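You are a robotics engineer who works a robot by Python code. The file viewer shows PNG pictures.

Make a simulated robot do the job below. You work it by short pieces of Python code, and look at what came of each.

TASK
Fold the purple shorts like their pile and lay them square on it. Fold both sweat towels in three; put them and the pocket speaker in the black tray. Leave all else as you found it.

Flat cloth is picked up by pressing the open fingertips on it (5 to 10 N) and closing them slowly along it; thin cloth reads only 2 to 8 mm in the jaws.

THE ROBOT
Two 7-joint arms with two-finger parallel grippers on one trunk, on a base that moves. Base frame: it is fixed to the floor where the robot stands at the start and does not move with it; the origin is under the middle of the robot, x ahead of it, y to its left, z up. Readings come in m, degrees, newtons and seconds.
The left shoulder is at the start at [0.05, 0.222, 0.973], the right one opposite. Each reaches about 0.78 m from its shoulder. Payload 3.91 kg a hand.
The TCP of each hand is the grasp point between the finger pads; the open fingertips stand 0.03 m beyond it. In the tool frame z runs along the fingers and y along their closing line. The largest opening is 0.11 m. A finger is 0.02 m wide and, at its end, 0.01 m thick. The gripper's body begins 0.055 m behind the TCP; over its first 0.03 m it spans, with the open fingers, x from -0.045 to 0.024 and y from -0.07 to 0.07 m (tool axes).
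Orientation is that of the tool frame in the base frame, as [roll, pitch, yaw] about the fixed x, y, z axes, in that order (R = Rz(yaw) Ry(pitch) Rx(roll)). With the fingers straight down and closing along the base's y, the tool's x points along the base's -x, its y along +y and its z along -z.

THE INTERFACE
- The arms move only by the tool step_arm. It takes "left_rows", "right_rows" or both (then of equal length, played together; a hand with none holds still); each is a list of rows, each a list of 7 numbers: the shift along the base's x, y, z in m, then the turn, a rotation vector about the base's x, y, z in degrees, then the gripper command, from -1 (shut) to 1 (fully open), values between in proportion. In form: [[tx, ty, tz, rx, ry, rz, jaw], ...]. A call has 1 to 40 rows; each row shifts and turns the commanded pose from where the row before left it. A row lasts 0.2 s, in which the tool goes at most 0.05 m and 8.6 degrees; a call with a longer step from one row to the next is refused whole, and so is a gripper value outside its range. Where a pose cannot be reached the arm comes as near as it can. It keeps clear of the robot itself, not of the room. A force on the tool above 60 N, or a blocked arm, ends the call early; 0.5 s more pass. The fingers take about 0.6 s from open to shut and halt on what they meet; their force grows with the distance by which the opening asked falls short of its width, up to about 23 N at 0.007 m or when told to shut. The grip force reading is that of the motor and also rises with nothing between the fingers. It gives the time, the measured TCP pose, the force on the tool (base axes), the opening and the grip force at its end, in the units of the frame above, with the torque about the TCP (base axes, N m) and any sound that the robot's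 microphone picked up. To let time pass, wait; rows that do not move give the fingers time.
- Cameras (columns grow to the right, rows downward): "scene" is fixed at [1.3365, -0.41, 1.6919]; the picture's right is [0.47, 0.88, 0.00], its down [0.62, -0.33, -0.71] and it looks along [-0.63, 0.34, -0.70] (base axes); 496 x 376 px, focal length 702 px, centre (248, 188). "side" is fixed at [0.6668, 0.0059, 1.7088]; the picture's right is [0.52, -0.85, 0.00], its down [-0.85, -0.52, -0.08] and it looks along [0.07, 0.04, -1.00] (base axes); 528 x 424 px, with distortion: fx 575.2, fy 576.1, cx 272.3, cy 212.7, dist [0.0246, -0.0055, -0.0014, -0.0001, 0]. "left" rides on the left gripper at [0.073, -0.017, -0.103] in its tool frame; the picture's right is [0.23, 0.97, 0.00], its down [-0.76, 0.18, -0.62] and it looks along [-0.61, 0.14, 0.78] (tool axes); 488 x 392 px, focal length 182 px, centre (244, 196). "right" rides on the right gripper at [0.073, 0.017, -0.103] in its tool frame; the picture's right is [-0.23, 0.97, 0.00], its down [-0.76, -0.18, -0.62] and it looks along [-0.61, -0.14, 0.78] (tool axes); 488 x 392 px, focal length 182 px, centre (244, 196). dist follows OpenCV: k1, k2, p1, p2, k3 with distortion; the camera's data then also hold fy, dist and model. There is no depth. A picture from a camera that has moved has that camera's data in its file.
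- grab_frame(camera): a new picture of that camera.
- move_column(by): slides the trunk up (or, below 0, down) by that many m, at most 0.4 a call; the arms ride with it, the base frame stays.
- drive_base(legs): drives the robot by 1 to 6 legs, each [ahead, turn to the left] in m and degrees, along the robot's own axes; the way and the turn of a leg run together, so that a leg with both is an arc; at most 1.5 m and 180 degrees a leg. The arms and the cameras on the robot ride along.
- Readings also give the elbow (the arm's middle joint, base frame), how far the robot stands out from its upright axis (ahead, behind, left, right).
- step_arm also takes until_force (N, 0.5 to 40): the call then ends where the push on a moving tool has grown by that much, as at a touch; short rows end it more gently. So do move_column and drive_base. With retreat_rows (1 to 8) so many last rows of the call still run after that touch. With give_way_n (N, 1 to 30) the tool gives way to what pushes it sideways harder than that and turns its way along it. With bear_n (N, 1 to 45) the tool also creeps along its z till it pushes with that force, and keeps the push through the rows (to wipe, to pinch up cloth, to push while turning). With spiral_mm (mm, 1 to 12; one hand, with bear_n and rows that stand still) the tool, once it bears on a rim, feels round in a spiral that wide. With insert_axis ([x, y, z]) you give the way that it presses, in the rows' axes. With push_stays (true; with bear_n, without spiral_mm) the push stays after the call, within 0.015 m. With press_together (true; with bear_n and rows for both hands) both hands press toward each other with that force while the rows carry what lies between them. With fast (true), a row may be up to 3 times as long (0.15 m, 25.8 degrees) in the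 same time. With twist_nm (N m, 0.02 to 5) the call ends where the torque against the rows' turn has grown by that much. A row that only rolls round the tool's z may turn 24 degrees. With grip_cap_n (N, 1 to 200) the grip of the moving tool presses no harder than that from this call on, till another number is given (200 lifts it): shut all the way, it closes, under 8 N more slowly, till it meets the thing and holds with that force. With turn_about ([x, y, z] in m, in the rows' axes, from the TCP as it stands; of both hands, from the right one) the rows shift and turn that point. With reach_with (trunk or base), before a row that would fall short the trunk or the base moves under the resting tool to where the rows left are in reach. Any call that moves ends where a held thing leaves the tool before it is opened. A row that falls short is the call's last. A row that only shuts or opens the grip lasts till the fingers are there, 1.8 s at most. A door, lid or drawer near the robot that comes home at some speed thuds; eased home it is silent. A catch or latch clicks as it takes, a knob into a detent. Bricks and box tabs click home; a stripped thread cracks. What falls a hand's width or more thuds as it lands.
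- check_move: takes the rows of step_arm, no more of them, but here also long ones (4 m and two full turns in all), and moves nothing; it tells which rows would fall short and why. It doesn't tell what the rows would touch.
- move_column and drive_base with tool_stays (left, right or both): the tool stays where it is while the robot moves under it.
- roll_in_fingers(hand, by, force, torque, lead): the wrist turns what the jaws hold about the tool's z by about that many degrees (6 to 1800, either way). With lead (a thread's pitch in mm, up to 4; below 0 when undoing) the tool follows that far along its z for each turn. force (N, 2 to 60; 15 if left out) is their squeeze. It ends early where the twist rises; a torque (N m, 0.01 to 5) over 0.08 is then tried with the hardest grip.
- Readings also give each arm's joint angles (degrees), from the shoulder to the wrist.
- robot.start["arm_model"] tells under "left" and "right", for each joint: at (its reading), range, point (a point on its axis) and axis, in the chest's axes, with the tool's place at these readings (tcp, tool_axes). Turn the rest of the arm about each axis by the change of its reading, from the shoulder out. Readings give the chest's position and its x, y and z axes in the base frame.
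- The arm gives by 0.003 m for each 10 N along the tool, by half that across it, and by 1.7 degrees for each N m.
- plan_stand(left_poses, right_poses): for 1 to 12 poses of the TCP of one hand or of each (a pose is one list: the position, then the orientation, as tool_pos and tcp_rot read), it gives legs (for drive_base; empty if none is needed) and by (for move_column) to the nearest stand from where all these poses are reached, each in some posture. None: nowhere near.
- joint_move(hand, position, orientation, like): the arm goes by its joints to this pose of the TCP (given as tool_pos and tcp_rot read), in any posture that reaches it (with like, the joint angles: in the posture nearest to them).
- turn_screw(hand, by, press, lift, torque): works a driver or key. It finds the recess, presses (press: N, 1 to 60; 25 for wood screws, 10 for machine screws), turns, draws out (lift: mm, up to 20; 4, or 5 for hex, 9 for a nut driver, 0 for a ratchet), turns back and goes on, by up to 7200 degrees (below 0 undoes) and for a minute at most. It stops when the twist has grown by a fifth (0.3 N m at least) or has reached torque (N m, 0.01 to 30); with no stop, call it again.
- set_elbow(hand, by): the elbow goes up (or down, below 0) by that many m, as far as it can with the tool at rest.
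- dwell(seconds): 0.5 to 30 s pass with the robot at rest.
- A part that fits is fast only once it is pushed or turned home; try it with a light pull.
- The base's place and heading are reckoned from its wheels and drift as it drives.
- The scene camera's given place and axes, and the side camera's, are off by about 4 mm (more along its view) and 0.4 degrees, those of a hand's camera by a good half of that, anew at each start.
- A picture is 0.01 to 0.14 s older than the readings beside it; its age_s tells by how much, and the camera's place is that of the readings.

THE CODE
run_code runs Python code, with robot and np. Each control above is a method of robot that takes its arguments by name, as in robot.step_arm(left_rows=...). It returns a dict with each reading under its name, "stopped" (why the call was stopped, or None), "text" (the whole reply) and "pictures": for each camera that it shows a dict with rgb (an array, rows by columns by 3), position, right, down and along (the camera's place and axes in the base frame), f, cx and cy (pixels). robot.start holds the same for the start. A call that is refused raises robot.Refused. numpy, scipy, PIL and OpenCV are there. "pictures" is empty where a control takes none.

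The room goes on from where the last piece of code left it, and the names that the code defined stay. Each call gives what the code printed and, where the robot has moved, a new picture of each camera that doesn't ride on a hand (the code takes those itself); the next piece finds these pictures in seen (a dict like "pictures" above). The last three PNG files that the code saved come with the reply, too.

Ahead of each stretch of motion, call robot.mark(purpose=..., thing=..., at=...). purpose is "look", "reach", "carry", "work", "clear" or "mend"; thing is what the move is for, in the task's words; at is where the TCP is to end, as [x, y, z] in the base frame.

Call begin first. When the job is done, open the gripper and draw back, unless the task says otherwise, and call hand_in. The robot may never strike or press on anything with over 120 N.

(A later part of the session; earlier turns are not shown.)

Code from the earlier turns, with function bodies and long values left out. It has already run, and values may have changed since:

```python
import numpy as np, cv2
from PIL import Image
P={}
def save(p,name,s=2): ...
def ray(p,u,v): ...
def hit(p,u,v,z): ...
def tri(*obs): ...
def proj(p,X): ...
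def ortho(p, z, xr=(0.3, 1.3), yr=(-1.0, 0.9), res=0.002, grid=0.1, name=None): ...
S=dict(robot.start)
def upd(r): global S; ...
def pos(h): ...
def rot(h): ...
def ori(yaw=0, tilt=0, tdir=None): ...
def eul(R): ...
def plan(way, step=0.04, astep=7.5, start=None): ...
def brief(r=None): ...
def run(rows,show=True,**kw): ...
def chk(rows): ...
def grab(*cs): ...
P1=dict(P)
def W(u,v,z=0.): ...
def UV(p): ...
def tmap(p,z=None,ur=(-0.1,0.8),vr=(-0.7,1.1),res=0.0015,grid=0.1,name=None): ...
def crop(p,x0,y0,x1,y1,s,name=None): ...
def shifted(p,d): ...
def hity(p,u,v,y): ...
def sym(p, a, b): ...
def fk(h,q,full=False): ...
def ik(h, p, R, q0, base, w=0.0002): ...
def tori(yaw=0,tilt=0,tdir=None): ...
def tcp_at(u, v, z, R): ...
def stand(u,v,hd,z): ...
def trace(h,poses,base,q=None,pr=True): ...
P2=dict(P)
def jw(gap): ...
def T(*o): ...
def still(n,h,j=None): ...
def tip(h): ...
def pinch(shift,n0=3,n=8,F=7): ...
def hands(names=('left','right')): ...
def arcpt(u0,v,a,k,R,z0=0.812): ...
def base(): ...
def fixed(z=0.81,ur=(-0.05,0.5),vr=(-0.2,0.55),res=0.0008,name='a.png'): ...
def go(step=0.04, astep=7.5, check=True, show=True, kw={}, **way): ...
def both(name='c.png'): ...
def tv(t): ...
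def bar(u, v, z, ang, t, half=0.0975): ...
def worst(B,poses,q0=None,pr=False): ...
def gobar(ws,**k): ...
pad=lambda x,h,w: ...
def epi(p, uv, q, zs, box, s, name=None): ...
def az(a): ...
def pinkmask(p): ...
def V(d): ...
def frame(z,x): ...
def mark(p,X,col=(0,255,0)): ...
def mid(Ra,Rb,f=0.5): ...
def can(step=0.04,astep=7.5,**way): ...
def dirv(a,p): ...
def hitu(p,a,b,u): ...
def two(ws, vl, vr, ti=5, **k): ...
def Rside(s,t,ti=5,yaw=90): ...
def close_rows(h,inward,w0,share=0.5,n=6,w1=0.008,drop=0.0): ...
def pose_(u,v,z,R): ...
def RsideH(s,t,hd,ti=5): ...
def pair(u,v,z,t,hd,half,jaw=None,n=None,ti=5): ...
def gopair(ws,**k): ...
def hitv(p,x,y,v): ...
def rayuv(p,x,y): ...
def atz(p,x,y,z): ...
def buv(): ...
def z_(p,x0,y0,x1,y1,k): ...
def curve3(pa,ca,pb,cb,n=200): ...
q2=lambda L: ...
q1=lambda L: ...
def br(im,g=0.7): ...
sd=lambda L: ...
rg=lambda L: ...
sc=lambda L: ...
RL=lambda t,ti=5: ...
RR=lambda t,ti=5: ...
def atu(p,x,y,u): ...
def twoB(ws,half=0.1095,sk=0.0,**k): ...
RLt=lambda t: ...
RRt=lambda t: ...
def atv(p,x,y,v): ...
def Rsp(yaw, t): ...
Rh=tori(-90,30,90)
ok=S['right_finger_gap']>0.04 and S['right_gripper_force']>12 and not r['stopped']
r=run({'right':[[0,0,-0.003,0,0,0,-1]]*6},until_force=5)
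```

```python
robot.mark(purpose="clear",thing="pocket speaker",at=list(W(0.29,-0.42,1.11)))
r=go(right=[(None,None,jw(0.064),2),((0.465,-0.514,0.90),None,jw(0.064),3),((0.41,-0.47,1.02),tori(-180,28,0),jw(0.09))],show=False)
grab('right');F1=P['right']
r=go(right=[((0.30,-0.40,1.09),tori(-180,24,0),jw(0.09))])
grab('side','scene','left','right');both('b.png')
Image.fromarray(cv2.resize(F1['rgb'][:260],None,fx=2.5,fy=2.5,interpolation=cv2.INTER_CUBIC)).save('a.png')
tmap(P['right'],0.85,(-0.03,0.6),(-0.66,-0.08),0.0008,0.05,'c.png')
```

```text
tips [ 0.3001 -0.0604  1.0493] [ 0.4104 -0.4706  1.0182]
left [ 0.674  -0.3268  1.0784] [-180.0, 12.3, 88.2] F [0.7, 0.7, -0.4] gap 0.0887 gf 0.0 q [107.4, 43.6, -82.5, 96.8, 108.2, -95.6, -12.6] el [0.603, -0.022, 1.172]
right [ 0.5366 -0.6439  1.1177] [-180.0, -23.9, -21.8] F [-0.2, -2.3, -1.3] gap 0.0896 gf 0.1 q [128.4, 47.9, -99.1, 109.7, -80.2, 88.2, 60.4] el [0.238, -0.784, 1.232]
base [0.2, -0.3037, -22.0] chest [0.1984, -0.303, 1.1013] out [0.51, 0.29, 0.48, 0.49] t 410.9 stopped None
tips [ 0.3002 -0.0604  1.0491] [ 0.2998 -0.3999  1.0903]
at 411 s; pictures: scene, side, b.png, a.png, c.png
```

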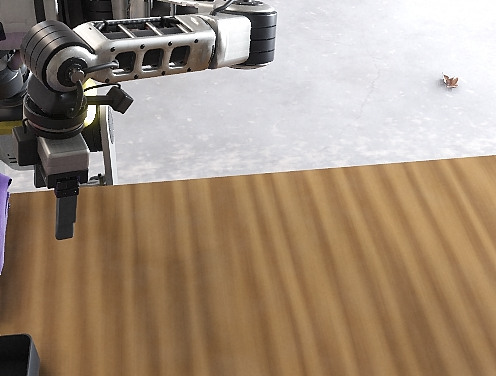

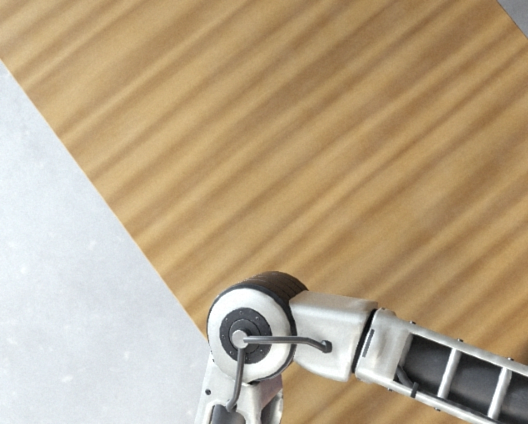

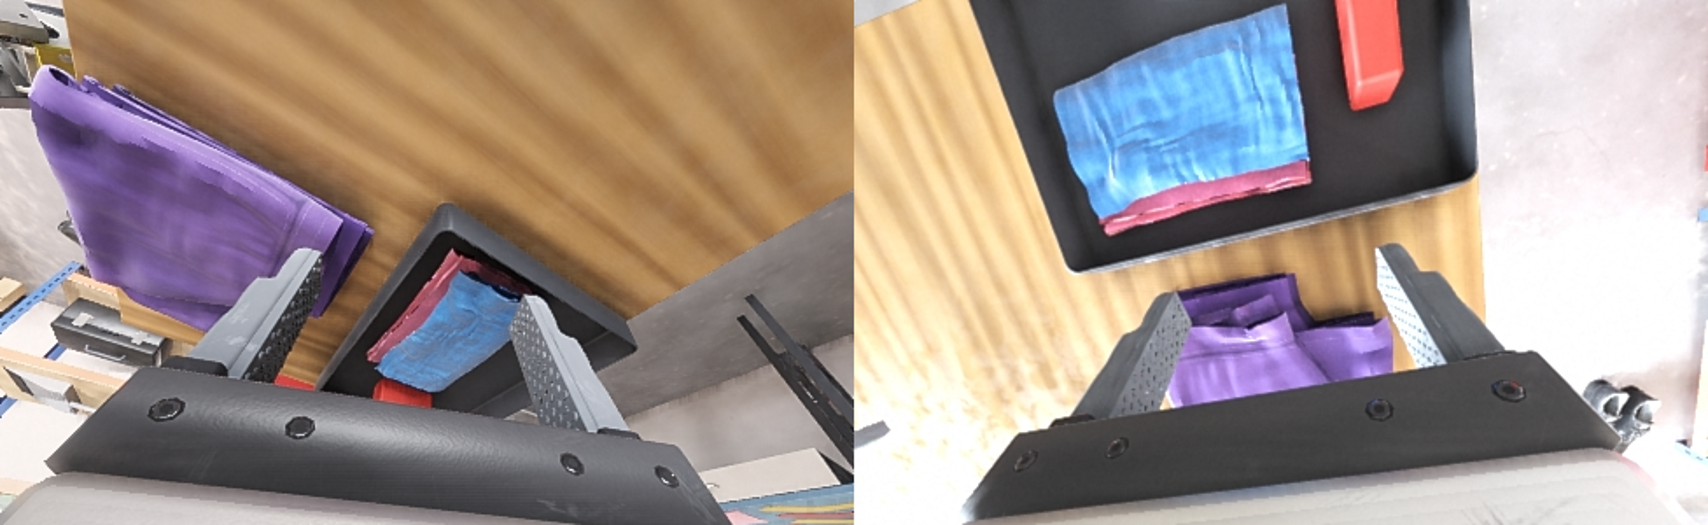

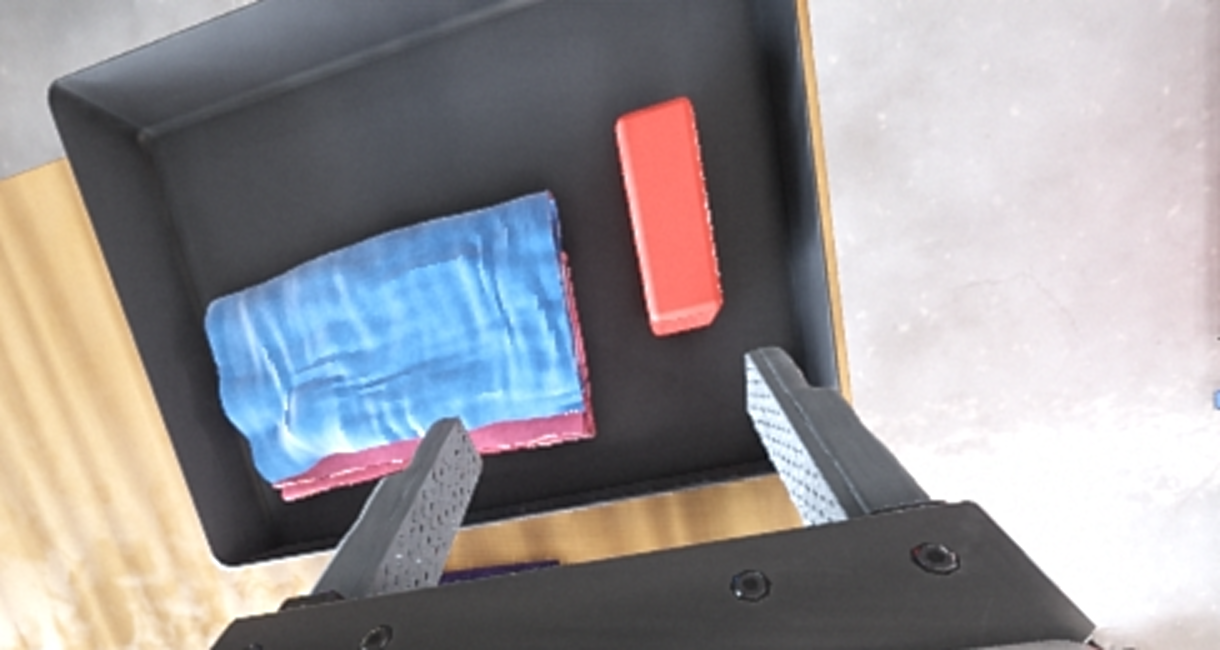

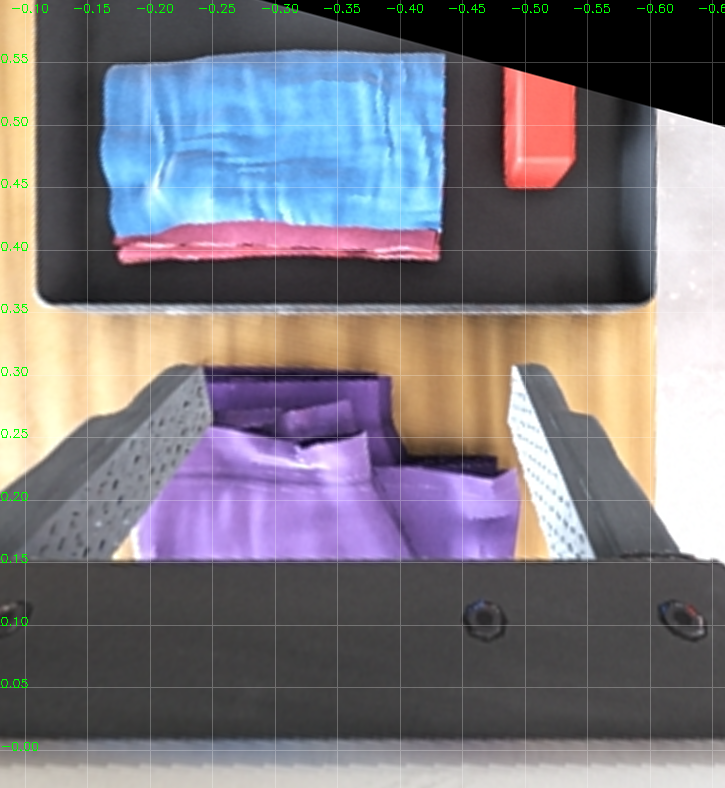

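```python
grab('left','right')
Image.fromarray(br(z_(P['left'],0,20,230,210,7),0.8)).save('a.png')
Image.fromarray(br(z_(P['right'],160,135,330,245,9),1.0)).save('b.png')
tmap(P['left'],0.85,(-0.03,0.36),(-0.55,-0.12),0.0006,0.02,'c.png')
print(UV(P['left']['position']),UV(P['right']['position']))
```

```text
[0.2506 0.0277 1.1633] [ 0.3129 -0.417   1.2417]
at 411 s; pictures: a.png, b.png, c.png
```

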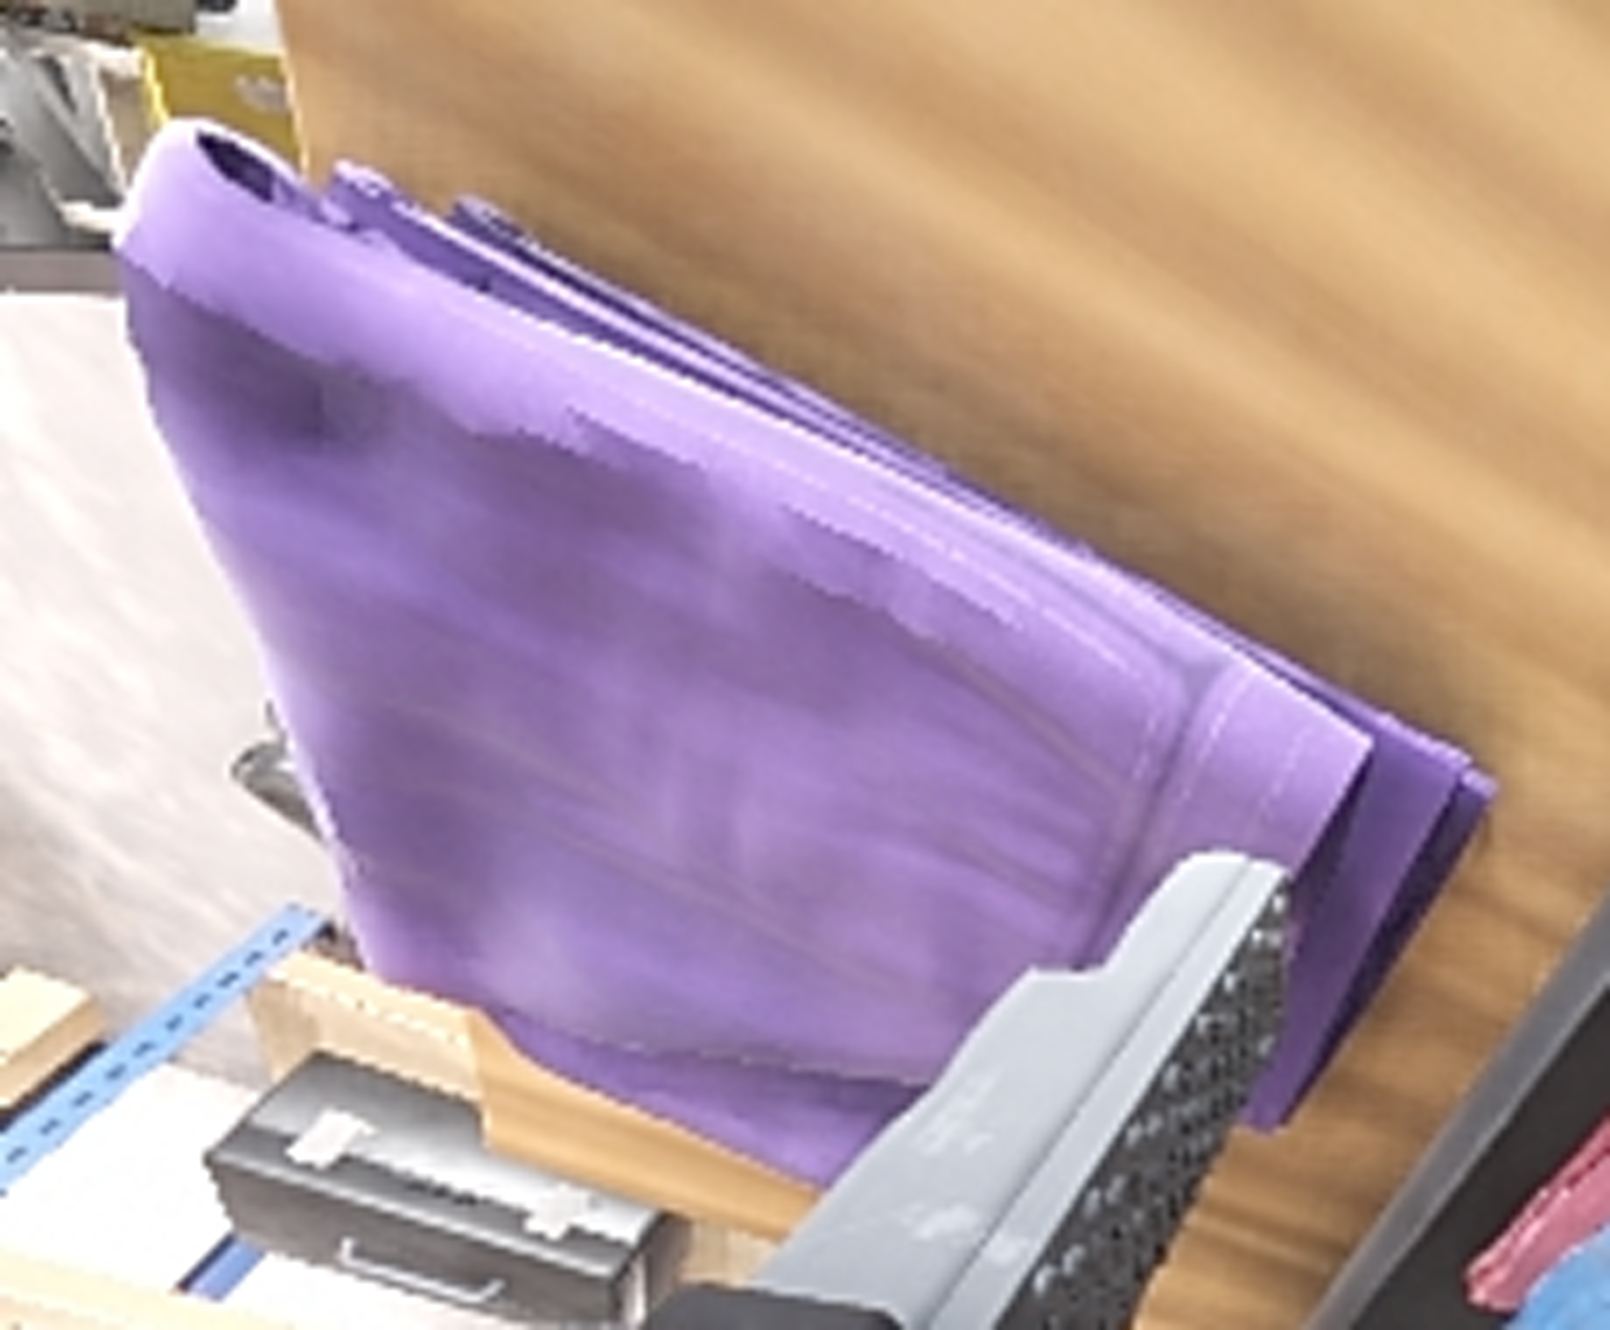

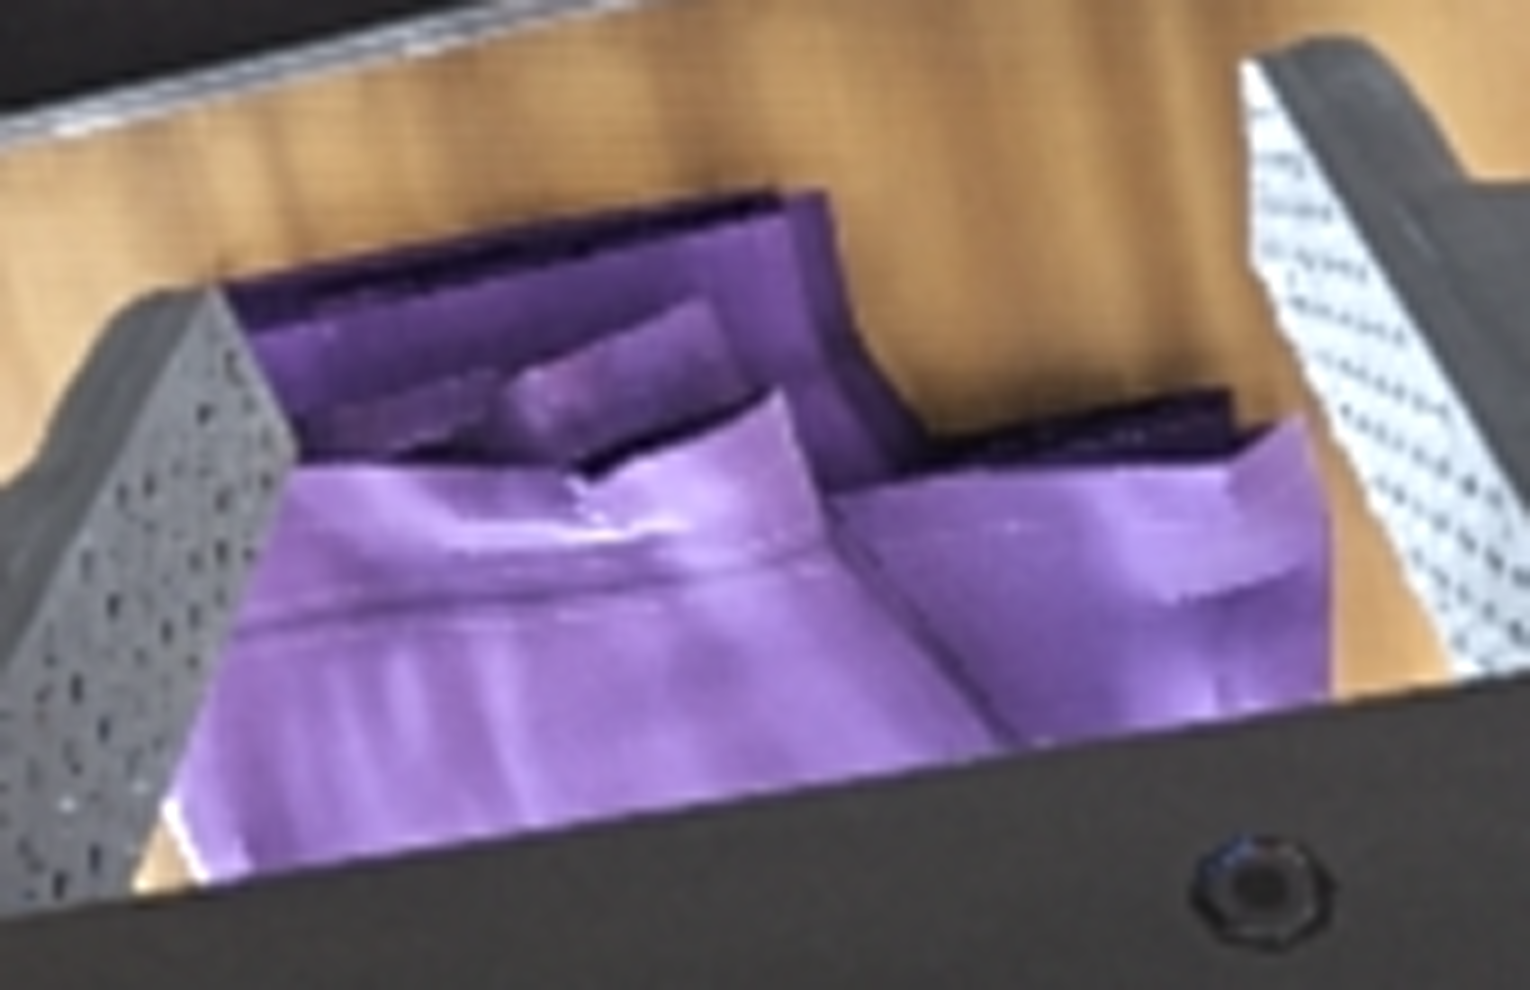

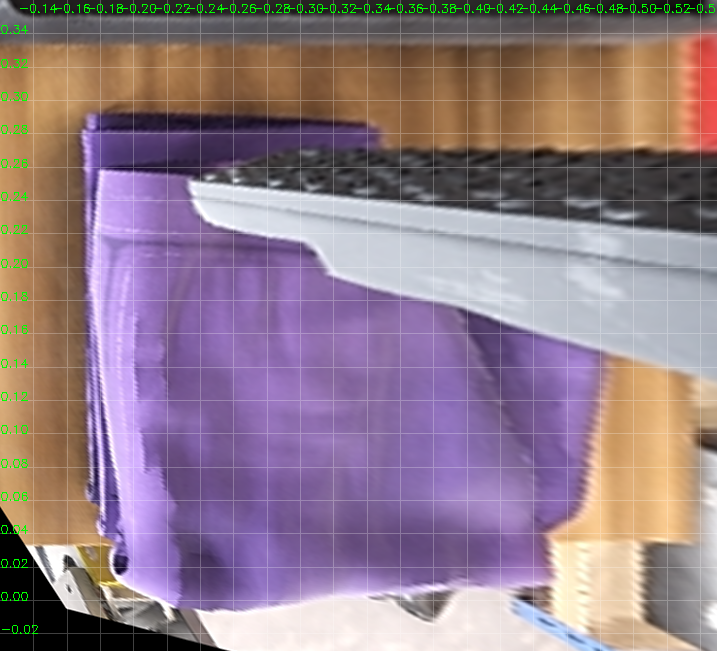

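```python
for nm,(x,y),z in (('shorts fold',(165,135),0.855),('top fold',(335,172),0.832),('bottom fold',(455,208),0.812),('shorts waist',(1370,742),0.858),('top waist',(1458,765),0.837),('bottom waist',(1497,792),0.817),('shorts fold r',(380,975),0.855)):
    print(nm,atz(P['left'],x/7-.43,20+y/7-.43,z).round(3),atv(P['left'],x/7-.43,20+y/7-.43,-0.185).round(3))
for nm,(x,y),z in (('shorts waist up R',(780,392),0.865),('shorts waist low R',(705,298),0.852),('shorts up L',(300,463),0.865),('top waist R',(785,218),0.837),('bottom waist R',(825,192),0.817),('shorts hem R',(1300,415),0.845),('shorts hem M',(900,480),0.845),('pile hem R',(1228,392),0.82)):
    print(nm,atz(P['right'],160+x/9-.44,135+y/9-.44,z).round(3))
print(T((P['right'],160+825/9,135+192/9),(P['left'],1275/7,20+1130/7)))
Image.fromarray(br(z_(P['scene'],0,160,60,300,7),0.8)).save('a.png')
tmap(P2['right'],0.835,(-0.03,0.36),(-0.55,-0.12),0.0006,0.02,'c.png');tmap(P1['right'],0.835,(-0.03,0.36),(-0.55,-0.12),0.0006,0.02,'b.png')
```

```text
shorts fold [ 0.014 -0.19   0.855] [ 0.02  -0.185  0.863]
top fold [ 0.026 -0.194  0.832] [ 0.036 -0.185  0.846]
bottom fold [ 0.036 -0.2    0.812] [ 0.05  -0.185  0.836]
shorts waist [ 0.258 -0.175  0.858] [ 0.258 -0.185  0.843]
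top waist [ 0.281 -0.181  0.837] [ 0.282 -0.185  0.831]
bottom waist [ 0.297 -0.196  0.817] [ 0.295 -0.185  0.834]
shorts fold r [ 0.017 -0.441  0.855] [ 0.144 -0.185  1.023]
shorts waist up R [ 0.257 -0.374  0.865]
shorts waist low R [ 0.28  -0.36   0.852]
shorts up L [ 0.262 -0.256  0.865]
top waist R [ 0.294 -0.381  0.837]
bottom waist R [ 0.297 -0.39   0.817]
shorts hem R [ 0.224 -0.493  0.845]
shorts hem M [ 0.226 -0.397  0.845]
pile hem R [ 0.228 -0.481  0.82 ]
(array([ 0.2931, -0.3911,  0.8105]), [0.003, 0.003])
at 411 s; pictures: a.png, c.png, b.png
```

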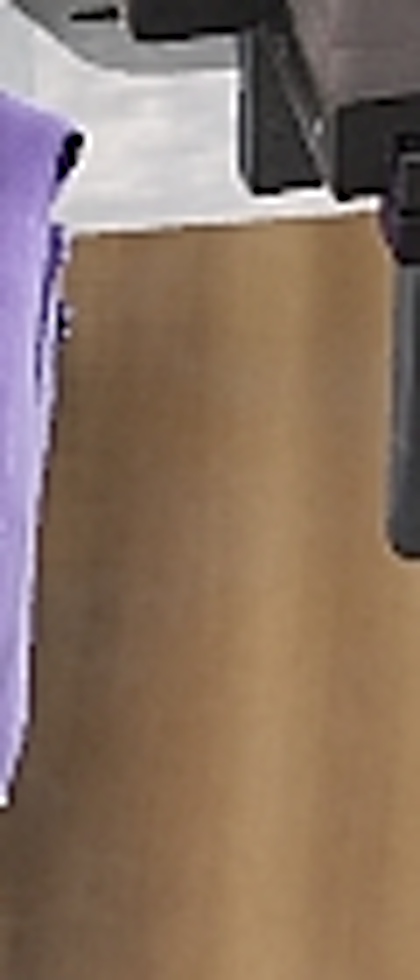

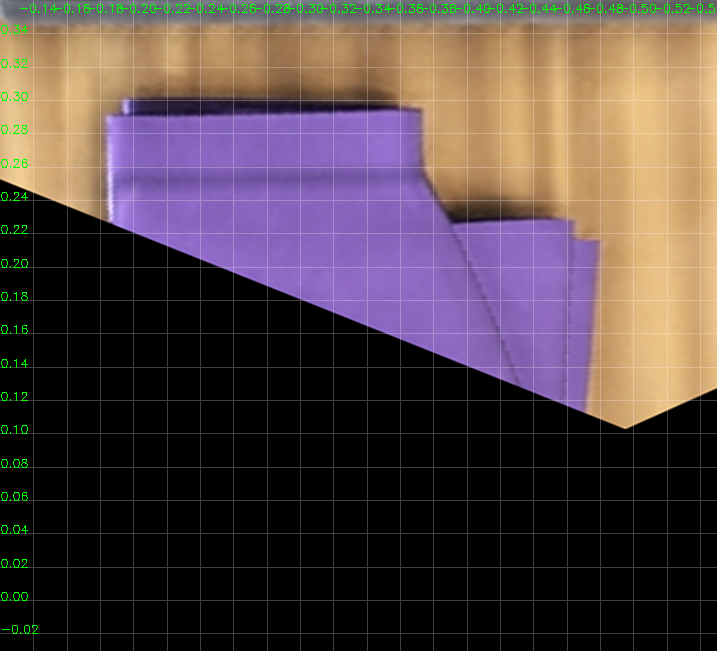

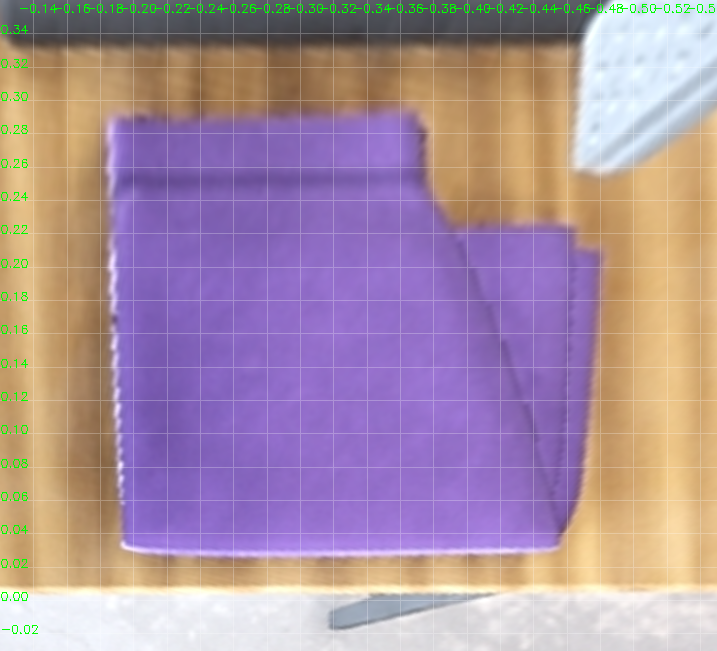

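Request:
hand_in()

```text
Handed in.
```

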